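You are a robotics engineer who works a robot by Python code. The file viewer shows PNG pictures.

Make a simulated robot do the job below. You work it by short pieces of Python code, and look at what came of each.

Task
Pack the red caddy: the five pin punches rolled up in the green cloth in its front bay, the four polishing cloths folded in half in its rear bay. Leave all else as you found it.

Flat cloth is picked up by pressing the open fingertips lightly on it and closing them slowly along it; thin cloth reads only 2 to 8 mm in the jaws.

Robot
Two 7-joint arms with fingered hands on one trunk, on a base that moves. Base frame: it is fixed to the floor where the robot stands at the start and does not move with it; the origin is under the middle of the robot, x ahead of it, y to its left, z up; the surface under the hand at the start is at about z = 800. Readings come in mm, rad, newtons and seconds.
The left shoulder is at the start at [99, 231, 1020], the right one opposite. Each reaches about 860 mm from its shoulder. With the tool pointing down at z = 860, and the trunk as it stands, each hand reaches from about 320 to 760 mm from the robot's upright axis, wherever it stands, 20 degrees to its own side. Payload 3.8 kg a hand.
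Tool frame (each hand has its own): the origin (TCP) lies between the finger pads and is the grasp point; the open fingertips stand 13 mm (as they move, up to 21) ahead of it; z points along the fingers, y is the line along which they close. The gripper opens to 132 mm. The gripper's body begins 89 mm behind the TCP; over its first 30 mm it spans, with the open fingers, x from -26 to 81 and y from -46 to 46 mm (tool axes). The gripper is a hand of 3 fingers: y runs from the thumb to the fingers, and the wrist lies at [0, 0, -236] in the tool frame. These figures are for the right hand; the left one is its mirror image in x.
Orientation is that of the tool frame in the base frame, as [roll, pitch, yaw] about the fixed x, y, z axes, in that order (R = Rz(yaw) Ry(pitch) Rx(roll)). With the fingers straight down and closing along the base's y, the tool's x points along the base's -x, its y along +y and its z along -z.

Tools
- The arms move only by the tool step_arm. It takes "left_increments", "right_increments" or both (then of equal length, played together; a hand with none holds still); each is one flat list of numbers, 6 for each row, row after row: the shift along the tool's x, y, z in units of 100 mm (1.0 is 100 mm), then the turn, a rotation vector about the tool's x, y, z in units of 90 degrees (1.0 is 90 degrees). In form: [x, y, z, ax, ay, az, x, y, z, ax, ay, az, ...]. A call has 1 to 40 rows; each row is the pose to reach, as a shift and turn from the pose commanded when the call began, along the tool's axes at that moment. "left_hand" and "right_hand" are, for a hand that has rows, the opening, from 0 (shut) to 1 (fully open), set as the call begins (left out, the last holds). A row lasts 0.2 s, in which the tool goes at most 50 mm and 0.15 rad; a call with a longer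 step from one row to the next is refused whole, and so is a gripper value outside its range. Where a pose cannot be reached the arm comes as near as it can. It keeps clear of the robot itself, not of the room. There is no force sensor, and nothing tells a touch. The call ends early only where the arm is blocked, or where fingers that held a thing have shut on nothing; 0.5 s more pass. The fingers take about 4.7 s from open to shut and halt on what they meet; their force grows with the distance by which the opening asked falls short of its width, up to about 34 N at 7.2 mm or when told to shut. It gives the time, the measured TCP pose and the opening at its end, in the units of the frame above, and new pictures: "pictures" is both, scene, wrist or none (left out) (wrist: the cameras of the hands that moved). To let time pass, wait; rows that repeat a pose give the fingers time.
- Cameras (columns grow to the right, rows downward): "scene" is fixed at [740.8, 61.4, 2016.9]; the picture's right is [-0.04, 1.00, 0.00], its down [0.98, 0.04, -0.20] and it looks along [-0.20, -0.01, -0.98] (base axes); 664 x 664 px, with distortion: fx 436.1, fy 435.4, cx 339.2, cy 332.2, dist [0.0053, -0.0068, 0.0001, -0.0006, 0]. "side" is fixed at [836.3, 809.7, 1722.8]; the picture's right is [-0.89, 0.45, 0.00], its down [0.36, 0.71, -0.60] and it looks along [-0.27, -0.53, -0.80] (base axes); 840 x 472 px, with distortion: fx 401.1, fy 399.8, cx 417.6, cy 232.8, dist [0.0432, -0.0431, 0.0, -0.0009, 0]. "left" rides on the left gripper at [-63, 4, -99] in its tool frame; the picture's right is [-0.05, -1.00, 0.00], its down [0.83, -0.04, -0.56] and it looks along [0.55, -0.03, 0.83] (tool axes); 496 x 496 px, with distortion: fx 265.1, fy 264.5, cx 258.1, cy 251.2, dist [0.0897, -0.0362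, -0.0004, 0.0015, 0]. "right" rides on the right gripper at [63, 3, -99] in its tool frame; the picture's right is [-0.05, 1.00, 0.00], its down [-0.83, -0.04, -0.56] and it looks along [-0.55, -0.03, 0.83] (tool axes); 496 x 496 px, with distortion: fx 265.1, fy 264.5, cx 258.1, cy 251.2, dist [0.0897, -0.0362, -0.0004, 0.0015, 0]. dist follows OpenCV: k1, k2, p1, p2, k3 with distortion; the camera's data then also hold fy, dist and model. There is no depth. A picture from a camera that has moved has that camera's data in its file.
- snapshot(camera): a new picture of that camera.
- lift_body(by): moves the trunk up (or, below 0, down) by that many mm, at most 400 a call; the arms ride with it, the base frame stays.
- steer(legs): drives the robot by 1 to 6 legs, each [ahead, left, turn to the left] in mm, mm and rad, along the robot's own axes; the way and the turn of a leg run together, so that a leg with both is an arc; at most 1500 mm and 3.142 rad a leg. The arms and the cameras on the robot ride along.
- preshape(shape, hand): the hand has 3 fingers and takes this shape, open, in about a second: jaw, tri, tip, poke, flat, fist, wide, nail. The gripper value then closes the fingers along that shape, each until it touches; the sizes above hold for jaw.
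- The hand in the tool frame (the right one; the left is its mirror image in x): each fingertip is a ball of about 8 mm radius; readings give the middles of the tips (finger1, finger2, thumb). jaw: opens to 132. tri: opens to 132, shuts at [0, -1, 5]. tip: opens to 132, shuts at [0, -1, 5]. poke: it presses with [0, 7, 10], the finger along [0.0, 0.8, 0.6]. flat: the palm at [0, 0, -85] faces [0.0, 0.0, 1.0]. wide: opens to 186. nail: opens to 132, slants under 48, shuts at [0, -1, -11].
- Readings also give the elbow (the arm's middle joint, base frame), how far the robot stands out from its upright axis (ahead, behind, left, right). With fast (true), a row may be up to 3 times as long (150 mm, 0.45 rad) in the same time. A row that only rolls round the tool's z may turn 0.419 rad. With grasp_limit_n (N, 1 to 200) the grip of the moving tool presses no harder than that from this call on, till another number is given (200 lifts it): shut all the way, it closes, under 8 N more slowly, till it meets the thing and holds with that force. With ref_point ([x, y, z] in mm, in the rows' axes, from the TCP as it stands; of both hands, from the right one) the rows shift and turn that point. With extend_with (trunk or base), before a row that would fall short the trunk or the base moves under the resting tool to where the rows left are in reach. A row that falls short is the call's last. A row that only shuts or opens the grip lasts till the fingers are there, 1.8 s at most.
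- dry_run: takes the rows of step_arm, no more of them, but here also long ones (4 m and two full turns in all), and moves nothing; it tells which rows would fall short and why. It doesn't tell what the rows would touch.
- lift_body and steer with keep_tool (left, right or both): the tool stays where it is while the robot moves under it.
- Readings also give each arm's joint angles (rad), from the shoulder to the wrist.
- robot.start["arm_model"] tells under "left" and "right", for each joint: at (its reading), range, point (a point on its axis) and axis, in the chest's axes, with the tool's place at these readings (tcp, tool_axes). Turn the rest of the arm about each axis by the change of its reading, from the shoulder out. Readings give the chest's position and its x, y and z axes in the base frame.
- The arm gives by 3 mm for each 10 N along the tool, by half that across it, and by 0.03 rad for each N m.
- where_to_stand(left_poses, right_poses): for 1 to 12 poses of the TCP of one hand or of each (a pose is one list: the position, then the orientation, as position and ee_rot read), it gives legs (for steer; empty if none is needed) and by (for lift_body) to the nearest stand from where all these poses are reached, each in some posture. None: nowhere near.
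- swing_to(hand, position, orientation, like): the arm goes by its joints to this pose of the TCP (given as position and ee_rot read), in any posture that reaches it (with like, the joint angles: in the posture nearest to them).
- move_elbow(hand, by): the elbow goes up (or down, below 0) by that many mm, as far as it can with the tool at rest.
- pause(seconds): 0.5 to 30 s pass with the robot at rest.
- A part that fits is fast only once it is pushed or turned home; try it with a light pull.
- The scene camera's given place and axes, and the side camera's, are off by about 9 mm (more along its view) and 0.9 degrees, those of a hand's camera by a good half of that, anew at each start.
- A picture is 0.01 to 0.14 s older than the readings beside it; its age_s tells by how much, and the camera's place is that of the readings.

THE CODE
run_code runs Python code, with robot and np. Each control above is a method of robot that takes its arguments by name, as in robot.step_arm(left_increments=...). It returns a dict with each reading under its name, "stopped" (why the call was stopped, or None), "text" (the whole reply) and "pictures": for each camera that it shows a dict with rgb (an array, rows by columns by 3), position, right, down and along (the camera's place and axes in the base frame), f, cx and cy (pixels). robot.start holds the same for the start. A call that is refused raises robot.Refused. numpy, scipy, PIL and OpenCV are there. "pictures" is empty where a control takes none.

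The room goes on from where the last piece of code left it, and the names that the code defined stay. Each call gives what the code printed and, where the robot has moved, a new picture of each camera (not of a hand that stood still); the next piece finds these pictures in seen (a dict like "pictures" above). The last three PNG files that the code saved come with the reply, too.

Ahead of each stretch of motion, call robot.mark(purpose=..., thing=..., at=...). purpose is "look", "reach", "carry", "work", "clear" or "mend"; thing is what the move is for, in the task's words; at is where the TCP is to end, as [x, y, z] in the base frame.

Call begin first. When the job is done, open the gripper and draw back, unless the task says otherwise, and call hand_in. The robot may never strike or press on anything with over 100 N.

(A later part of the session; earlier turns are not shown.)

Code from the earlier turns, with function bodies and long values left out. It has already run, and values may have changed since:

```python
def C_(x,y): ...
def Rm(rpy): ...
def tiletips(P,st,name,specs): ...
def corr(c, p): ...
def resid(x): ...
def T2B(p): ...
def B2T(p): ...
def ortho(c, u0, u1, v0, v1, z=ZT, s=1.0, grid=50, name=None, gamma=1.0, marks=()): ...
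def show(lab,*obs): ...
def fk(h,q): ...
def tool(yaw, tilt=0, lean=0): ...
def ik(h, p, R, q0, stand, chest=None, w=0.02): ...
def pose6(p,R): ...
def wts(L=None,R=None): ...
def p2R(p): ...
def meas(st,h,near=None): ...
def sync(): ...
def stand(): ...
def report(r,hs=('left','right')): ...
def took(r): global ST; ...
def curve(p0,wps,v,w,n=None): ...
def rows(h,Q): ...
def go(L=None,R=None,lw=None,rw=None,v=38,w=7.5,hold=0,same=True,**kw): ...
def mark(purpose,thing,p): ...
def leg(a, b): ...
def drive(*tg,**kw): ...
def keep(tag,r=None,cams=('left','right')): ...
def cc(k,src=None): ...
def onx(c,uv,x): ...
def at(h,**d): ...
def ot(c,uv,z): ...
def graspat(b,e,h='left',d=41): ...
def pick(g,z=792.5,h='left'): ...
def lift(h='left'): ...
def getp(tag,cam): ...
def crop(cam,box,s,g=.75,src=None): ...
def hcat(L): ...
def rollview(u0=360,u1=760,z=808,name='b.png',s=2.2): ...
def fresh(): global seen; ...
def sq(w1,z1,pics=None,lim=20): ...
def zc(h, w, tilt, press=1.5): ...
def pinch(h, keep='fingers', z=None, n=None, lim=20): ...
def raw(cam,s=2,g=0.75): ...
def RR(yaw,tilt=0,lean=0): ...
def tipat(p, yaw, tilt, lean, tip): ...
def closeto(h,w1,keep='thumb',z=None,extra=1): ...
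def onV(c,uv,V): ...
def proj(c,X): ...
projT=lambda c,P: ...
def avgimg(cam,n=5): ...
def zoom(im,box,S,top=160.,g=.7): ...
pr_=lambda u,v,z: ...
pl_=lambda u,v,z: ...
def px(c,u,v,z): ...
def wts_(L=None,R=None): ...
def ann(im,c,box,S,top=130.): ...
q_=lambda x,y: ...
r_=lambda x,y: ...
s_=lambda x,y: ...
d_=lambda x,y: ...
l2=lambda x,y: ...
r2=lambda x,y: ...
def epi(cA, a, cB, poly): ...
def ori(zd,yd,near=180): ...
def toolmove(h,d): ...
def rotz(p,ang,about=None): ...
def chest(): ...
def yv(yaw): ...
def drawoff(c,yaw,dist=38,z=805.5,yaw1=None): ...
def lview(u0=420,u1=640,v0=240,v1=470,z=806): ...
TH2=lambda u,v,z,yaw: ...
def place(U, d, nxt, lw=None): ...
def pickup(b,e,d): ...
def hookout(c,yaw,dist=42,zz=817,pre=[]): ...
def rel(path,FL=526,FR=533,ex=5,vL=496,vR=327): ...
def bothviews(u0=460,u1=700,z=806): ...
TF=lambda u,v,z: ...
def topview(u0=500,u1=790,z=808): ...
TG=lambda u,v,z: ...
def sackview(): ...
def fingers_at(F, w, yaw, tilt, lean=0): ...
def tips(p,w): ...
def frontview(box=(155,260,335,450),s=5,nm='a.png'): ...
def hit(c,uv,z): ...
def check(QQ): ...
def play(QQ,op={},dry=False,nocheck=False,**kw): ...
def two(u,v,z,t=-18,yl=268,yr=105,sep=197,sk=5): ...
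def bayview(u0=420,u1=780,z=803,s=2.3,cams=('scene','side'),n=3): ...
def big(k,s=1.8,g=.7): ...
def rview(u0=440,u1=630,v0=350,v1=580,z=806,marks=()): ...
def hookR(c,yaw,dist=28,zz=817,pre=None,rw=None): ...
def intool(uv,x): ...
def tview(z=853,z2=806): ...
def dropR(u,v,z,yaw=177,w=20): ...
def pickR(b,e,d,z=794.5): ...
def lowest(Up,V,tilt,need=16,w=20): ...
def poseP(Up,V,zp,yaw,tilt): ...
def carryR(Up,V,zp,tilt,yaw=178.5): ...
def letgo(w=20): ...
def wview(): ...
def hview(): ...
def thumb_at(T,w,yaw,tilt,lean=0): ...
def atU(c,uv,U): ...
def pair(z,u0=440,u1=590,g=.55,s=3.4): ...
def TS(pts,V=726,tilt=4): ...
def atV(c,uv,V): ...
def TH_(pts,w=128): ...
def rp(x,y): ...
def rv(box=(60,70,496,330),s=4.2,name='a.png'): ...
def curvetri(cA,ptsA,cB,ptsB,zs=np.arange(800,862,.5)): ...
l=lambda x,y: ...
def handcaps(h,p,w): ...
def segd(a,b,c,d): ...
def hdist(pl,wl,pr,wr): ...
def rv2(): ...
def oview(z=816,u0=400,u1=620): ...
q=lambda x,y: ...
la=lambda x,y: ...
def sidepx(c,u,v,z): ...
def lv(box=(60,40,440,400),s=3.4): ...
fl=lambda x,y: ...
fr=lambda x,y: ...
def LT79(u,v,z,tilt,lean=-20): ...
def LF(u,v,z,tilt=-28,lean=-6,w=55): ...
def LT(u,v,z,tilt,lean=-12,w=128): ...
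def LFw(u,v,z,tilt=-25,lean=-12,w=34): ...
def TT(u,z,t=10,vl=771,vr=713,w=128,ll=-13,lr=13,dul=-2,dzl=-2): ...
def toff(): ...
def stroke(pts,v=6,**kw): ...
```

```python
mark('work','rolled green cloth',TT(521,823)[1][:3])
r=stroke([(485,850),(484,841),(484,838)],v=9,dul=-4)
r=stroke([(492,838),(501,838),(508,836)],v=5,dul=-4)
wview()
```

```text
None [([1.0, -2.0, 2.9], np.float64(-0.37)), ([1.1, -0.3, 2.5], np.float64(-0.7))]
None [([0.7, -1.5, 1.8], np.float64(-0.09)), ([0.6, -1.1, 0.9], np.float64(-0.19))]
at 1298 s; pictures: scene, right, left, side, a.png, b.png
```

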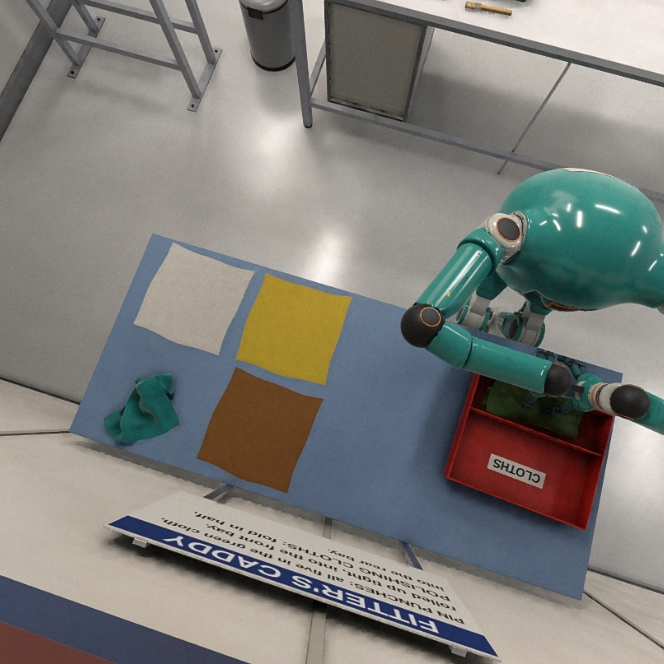

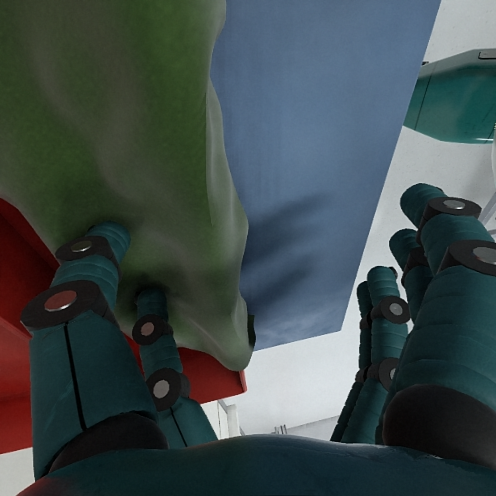

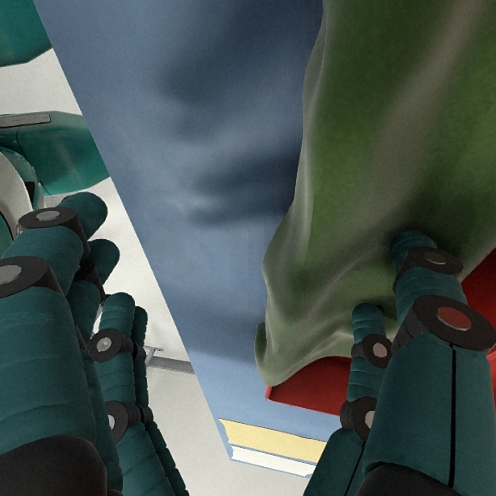

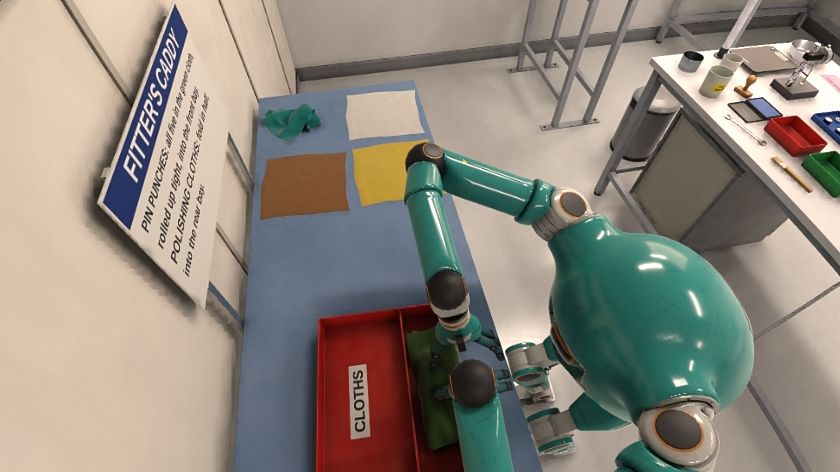

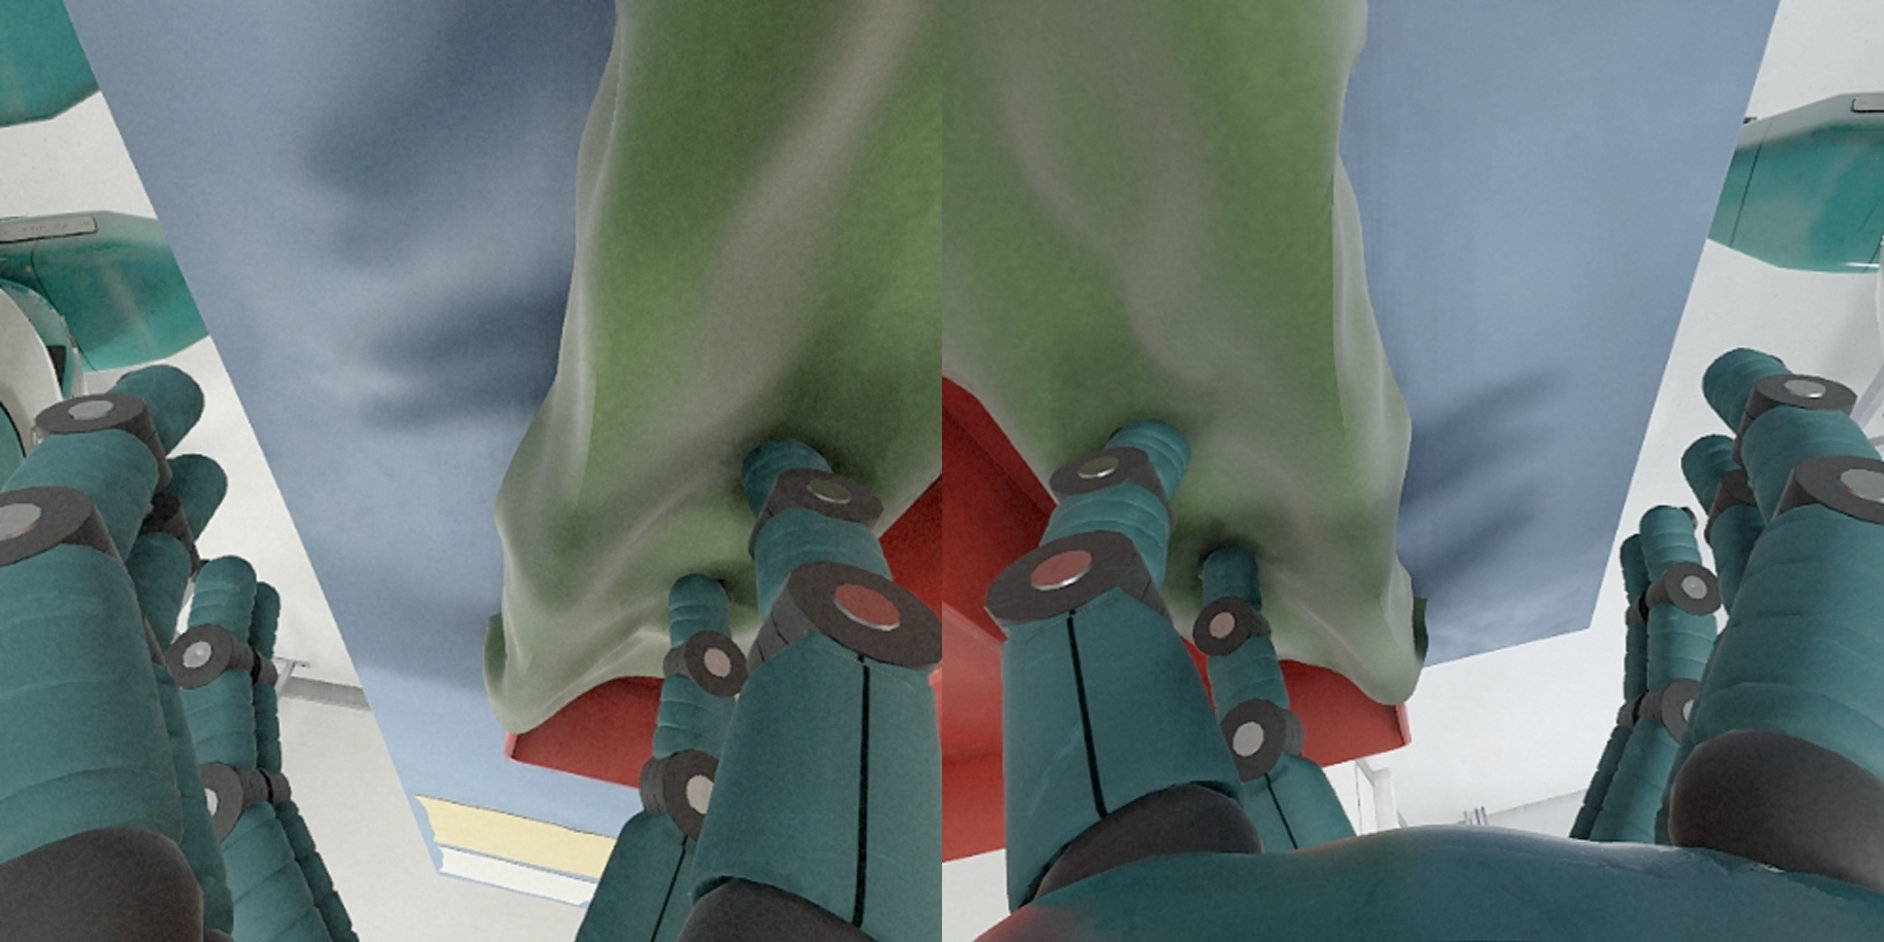

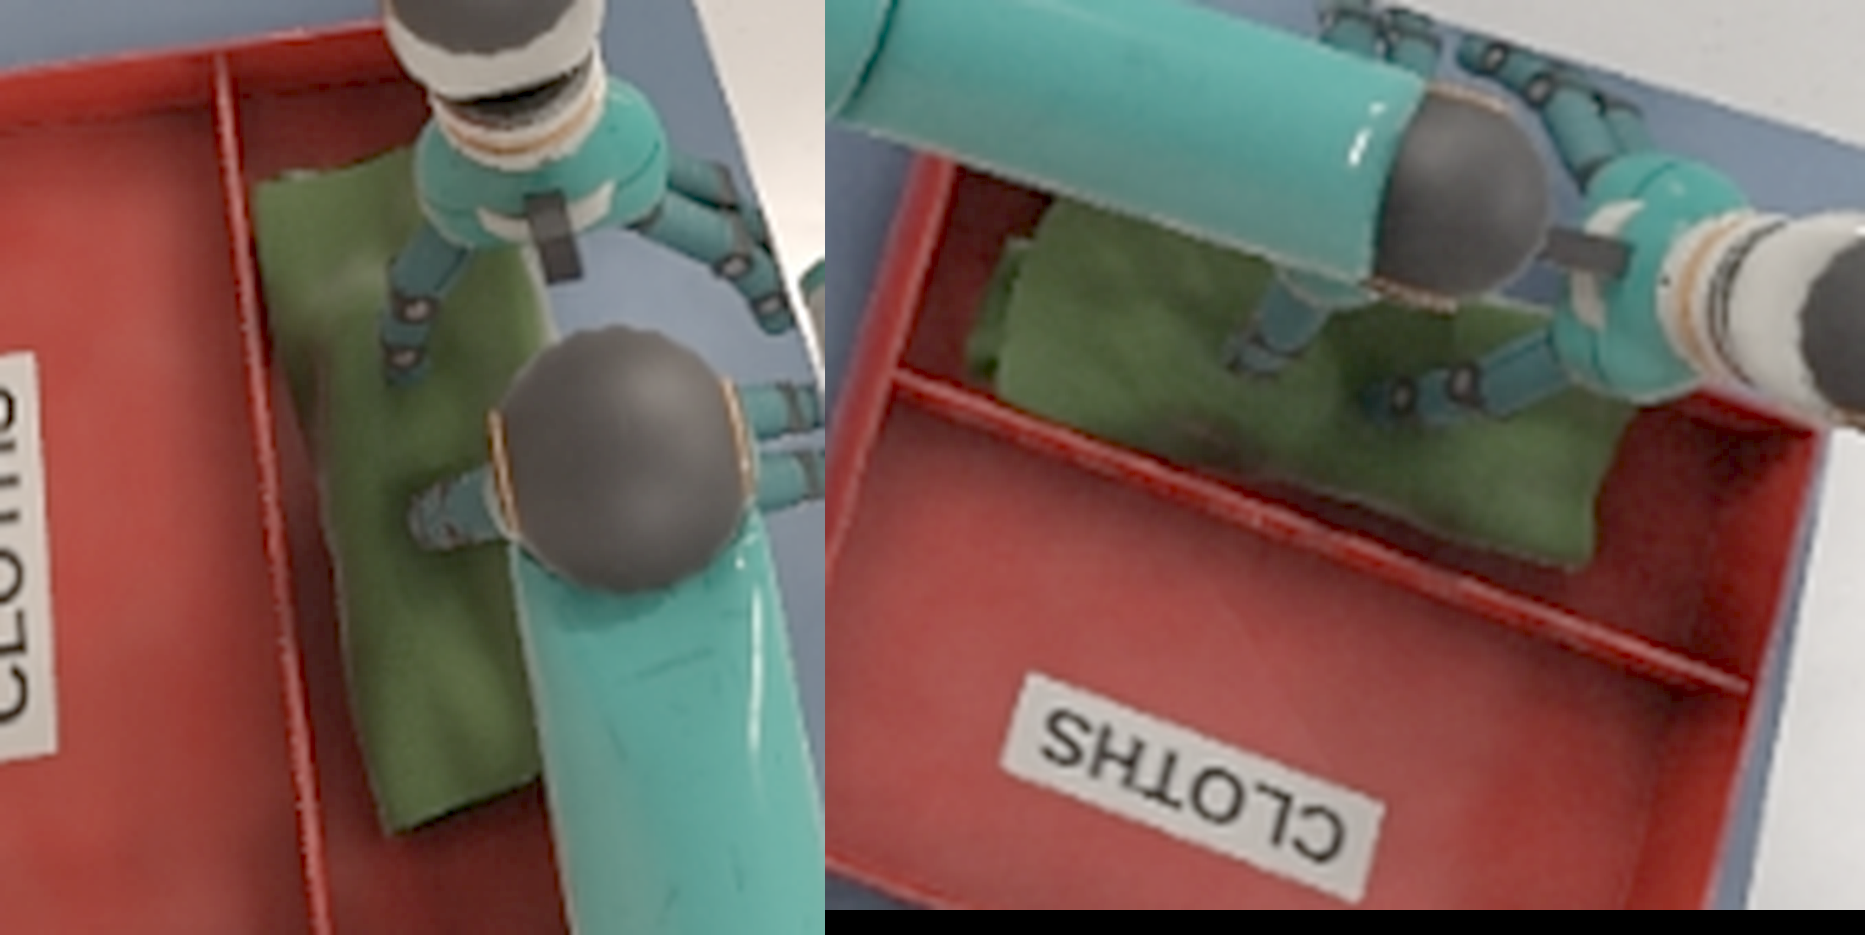

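```python
r=stroke([(515,835),(522,834.5)],v=5,dul=-4)
wview()
```

```text
None [([0.5, -1.6, 0.4], np.float64(0.15)), ([1.3, -1.0, -0.6], np.float64(0.1))]
at 1300 s; pictures: scene, right, left, side, a.png, b.png
```

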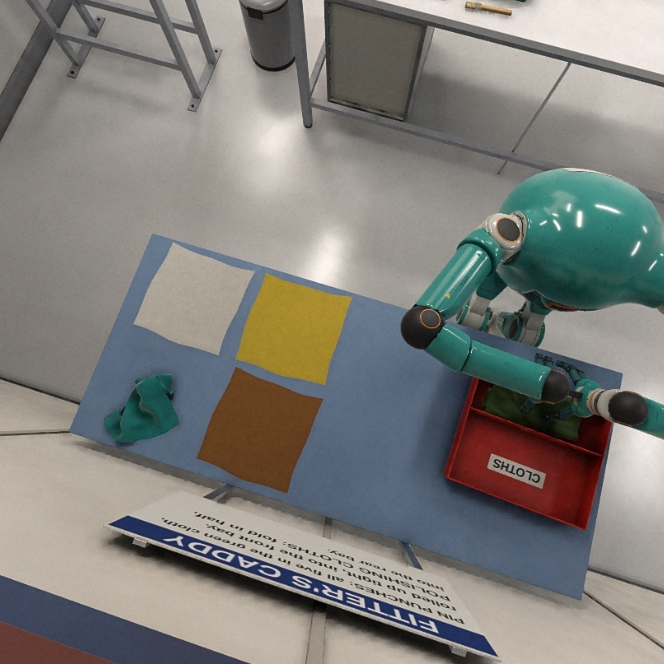

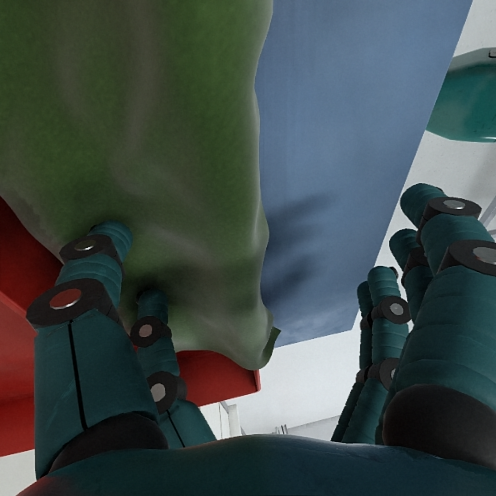

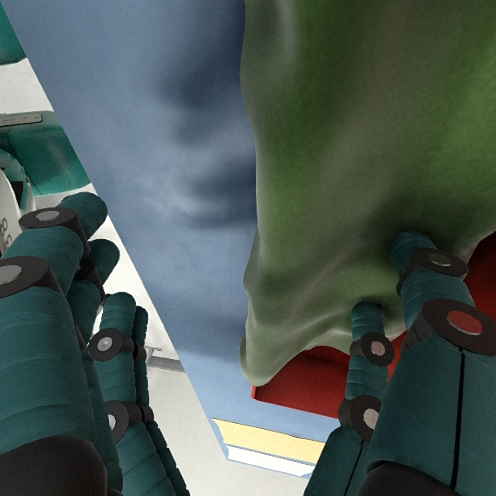

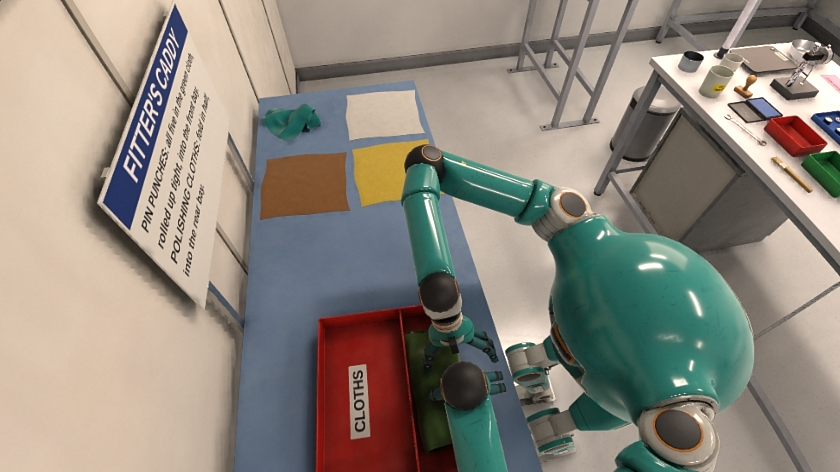

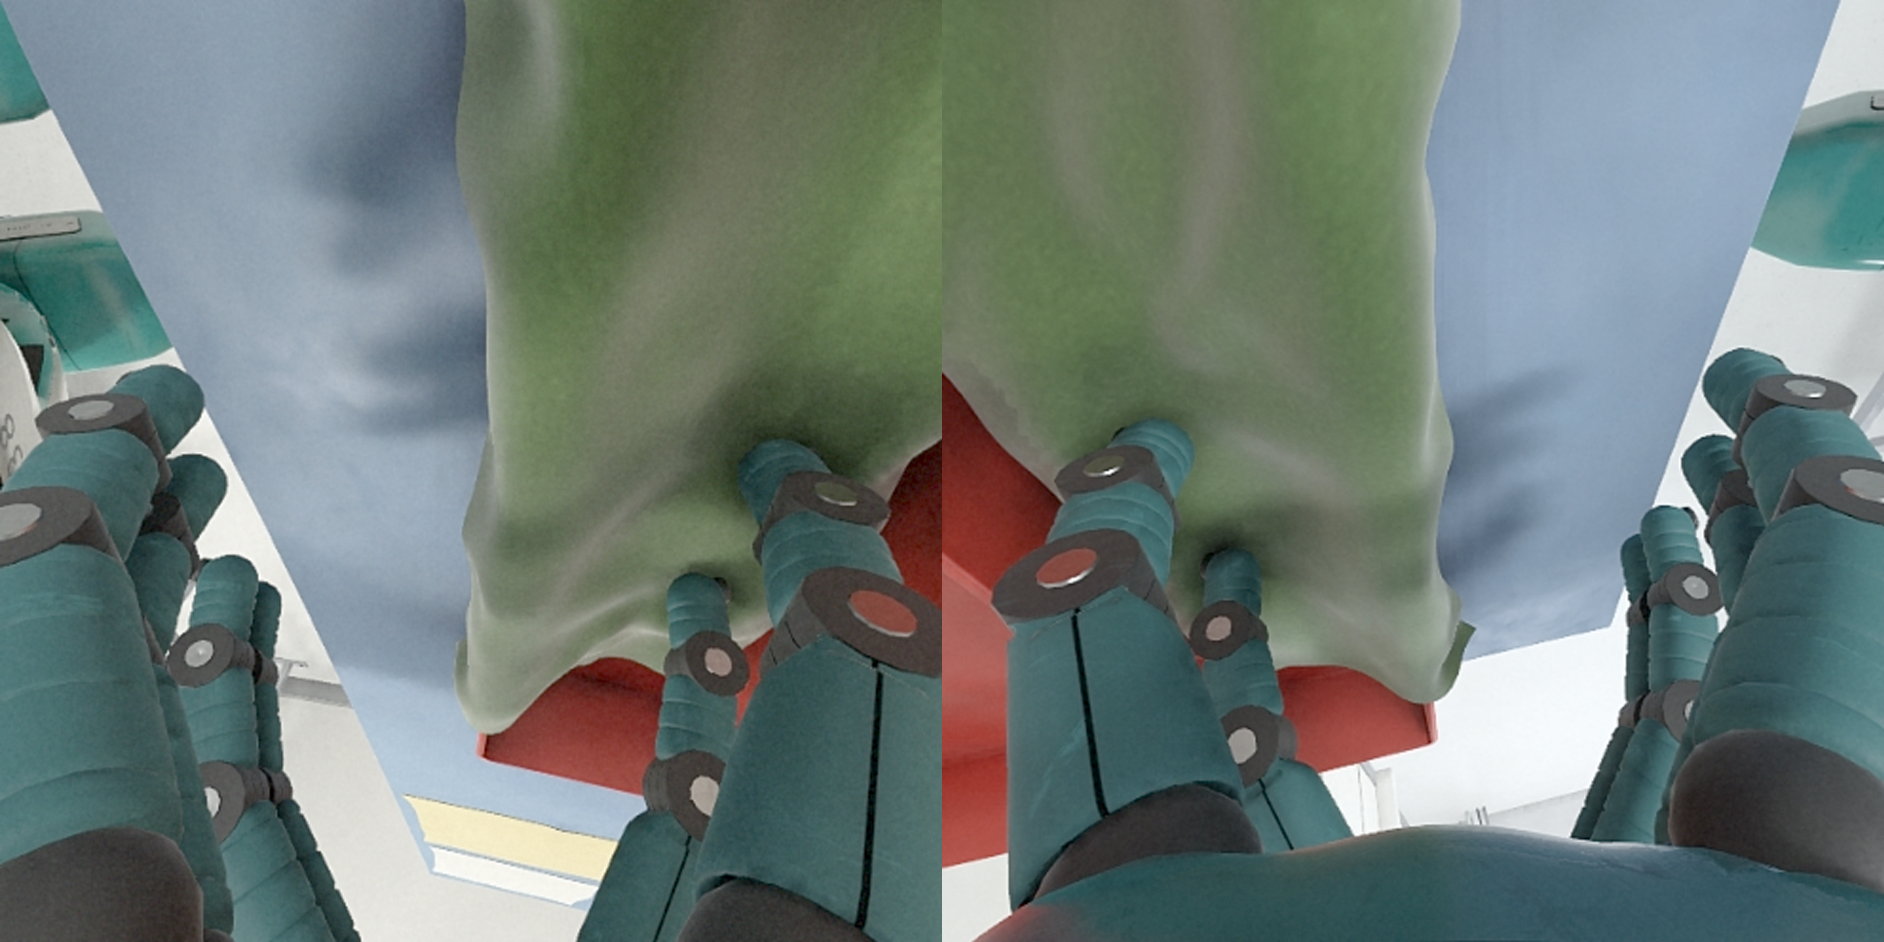

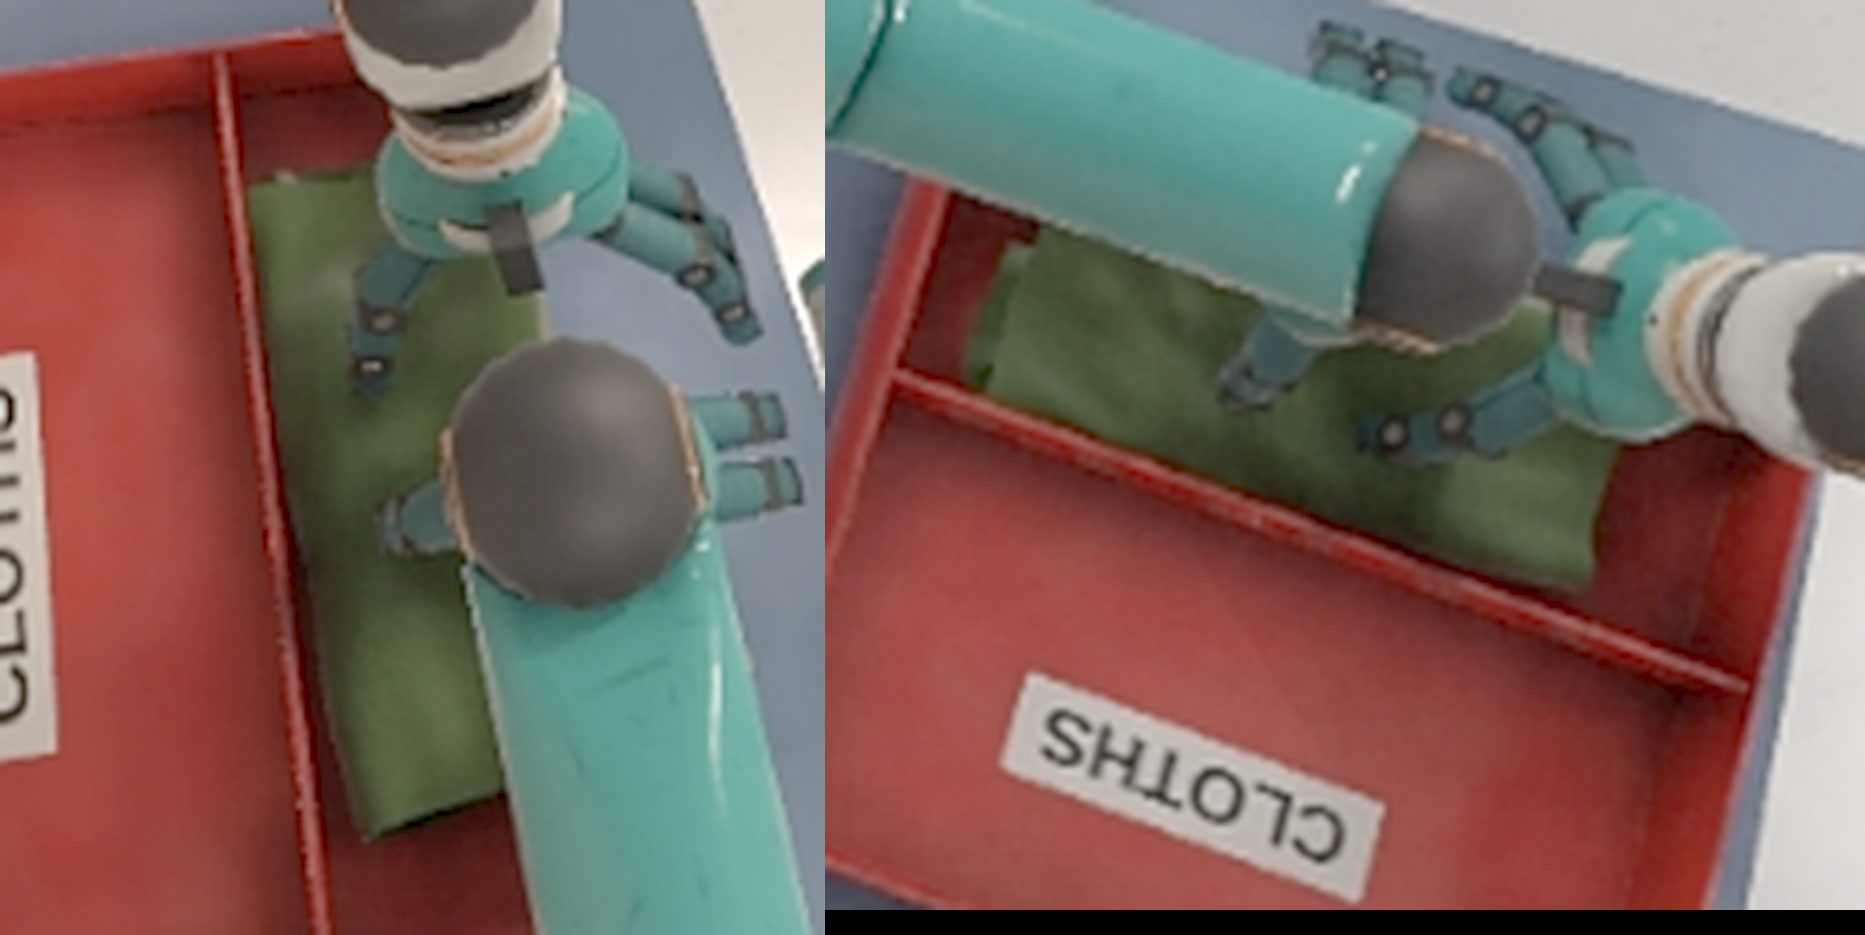

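```python
mark('reach','rolled green cloth',TT(494,838)[1][:3])
r=stroke([(523,848),(512,862),(497,860),(494,848),(494,838)],v=12,dul=-4)
wview()
```

```text
None [([0.7, -1.5, 0.6], np.float64(0.18)), ([1.0, -0.7, -0.5], np.float64(0.09))]
at 1302 s; pictures: scene, right, left, side, a.png, b.png
```

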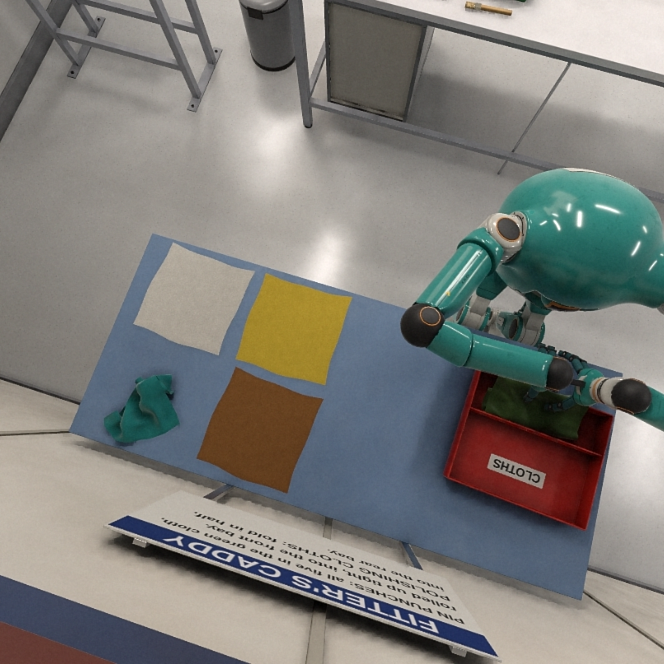

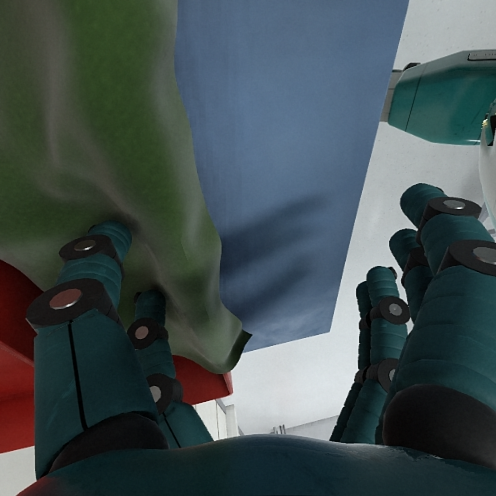

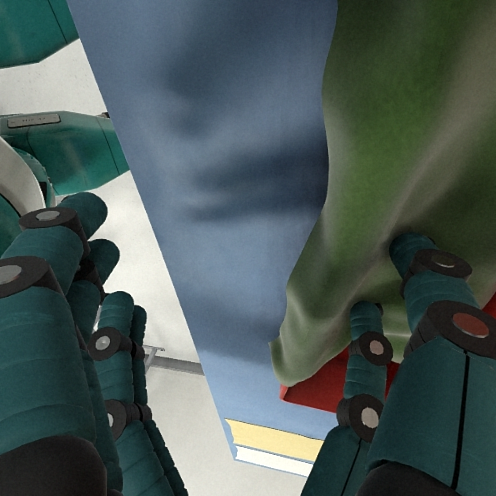

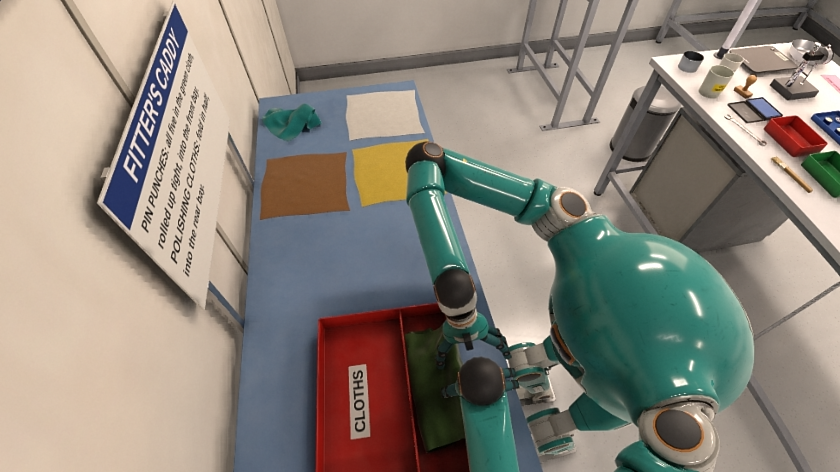

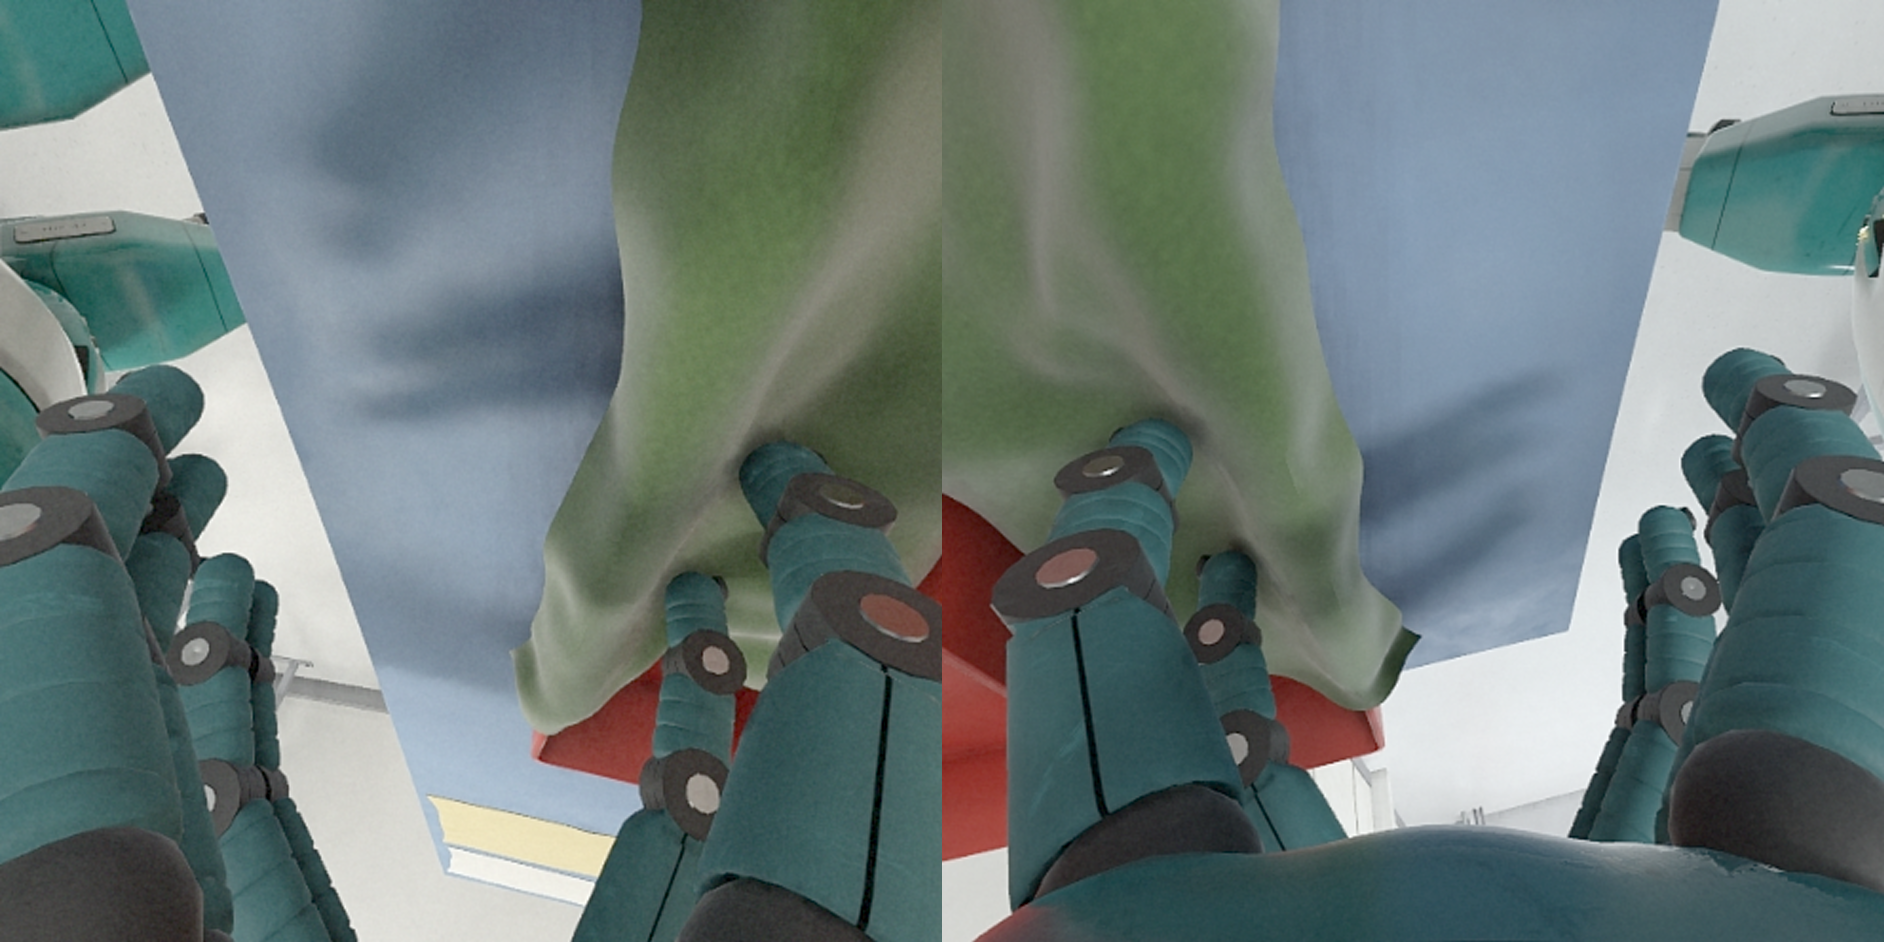

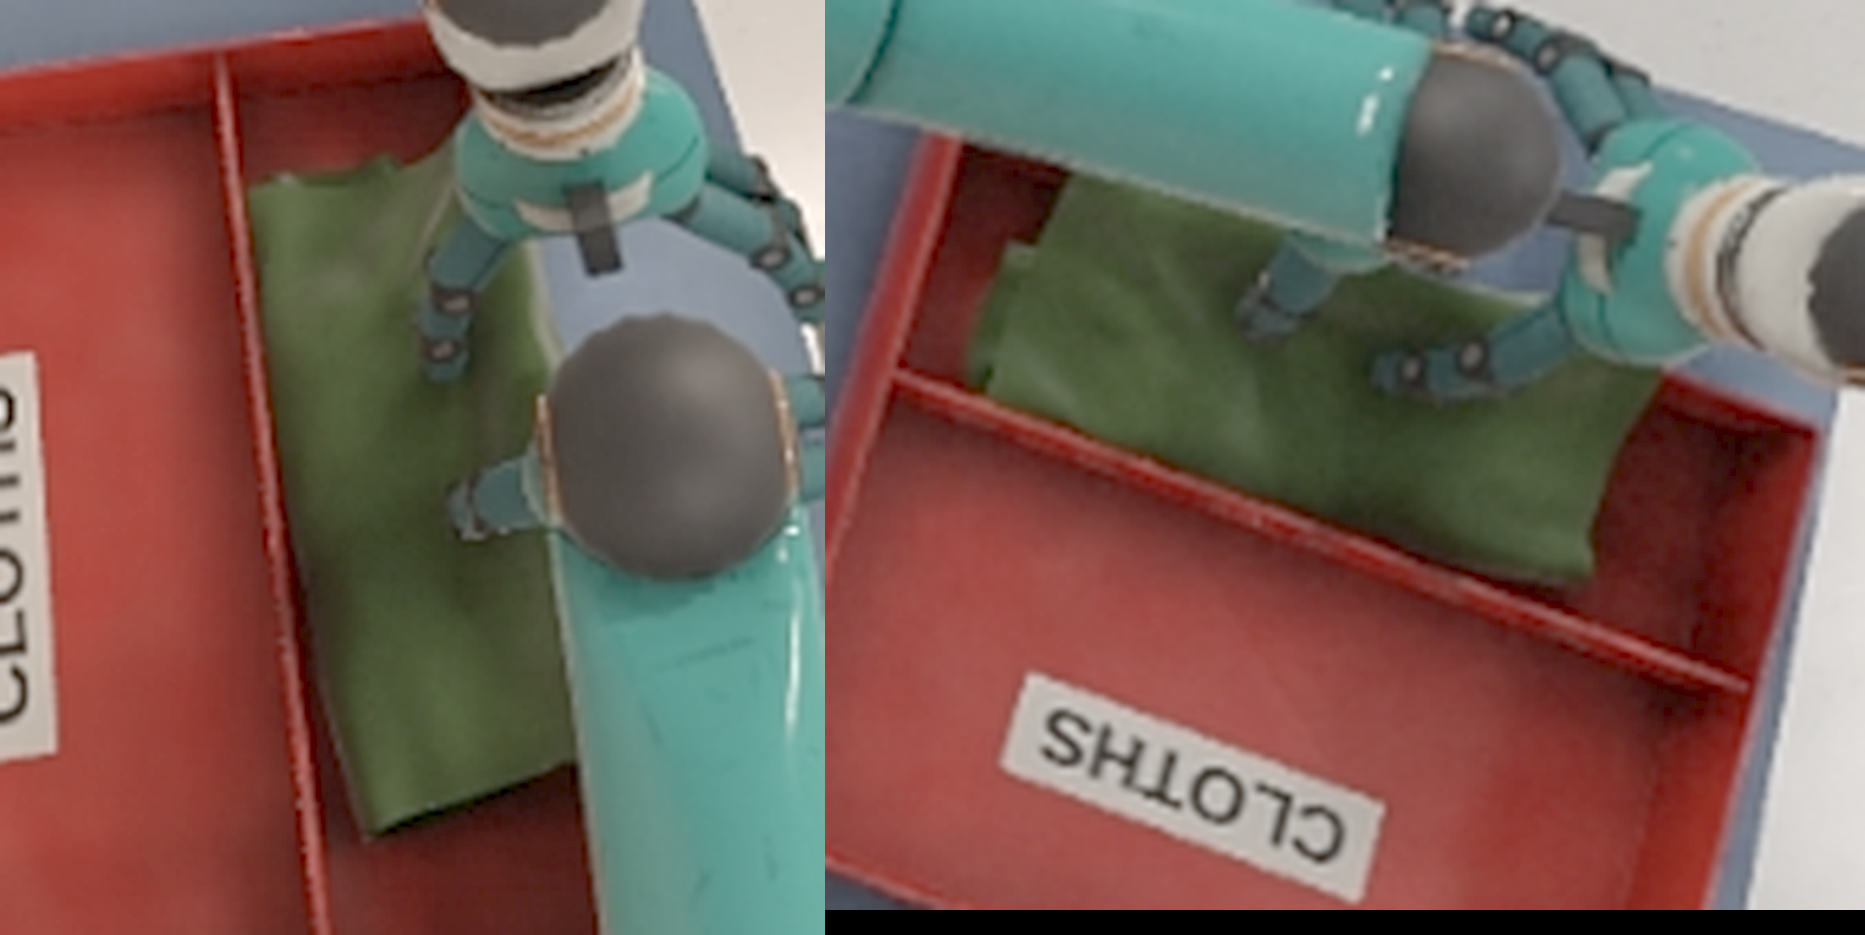

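```python
for z in (834,830,827):
    r=stroke([(494,z)],v=4,dul=-4)
    o=toff()
    if o[0][0][2]>1.8 or o[1][0][2]>1.0: break
print(z)
```

```text
None [([0.7, -1.6, 0.3], np.float64(0.18)), ([1.4, -0.9, -0.3], np.float64(0.09))]
None [([0.8, -1.6, 0.5], np.float64(0.18)), ([1.0, -0.9, -0.3], np.float64(-0.01))]
None [([0.3, -1.8, 1.8], np.float64(0.01)), ([1.5, -0.7, 1.0], np.float64(-0.2))]
827
at 1305 s; pictures: scene, right, left, side
```

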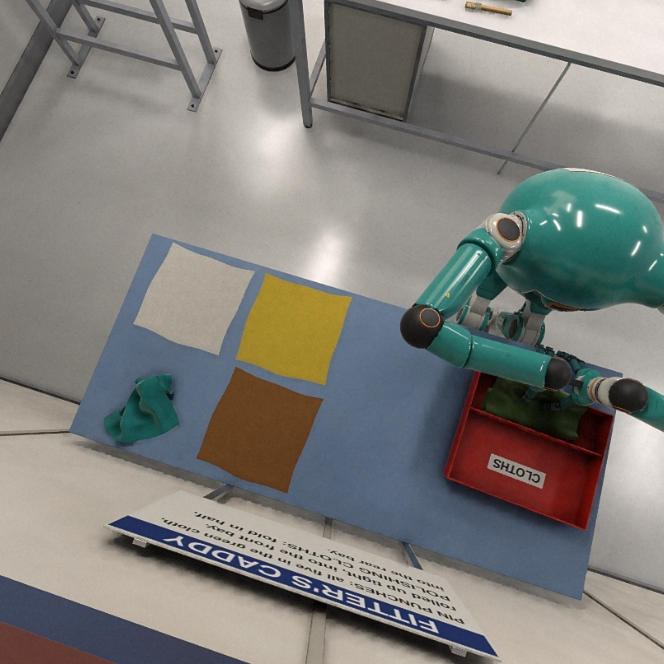

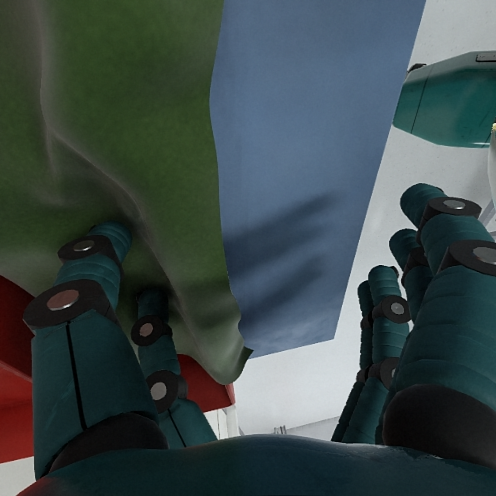

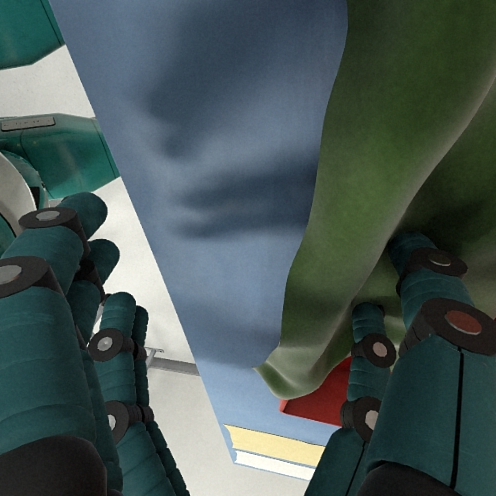

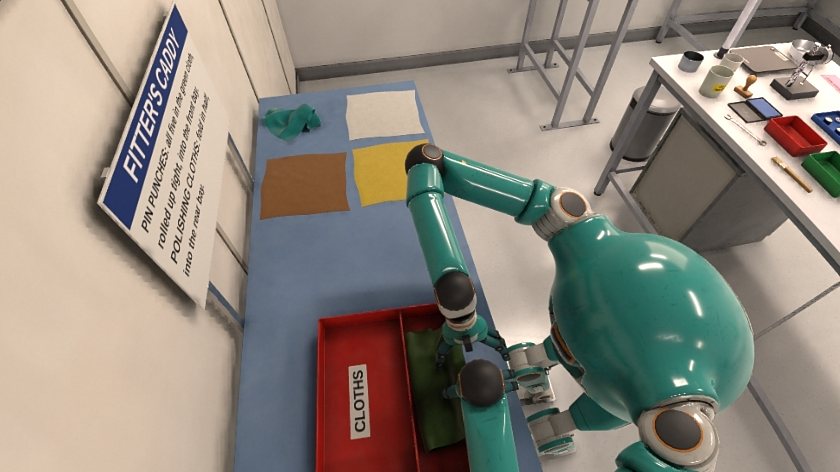

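```python
mark('work','rolled green cloth',TT(520,826)[1][:3])
r=stroke([(500,826),(510,826),(520,826)],v=5,dul=-4)
wview()
```

```text
None [([0.2, -1.6, 2.5], np.float64(-0.29)), ([0.9, -1.3, 1.2], np.float64(-0.31))]
at 1309 s; pictures: scene, right, left, side, a.png, b.png
```

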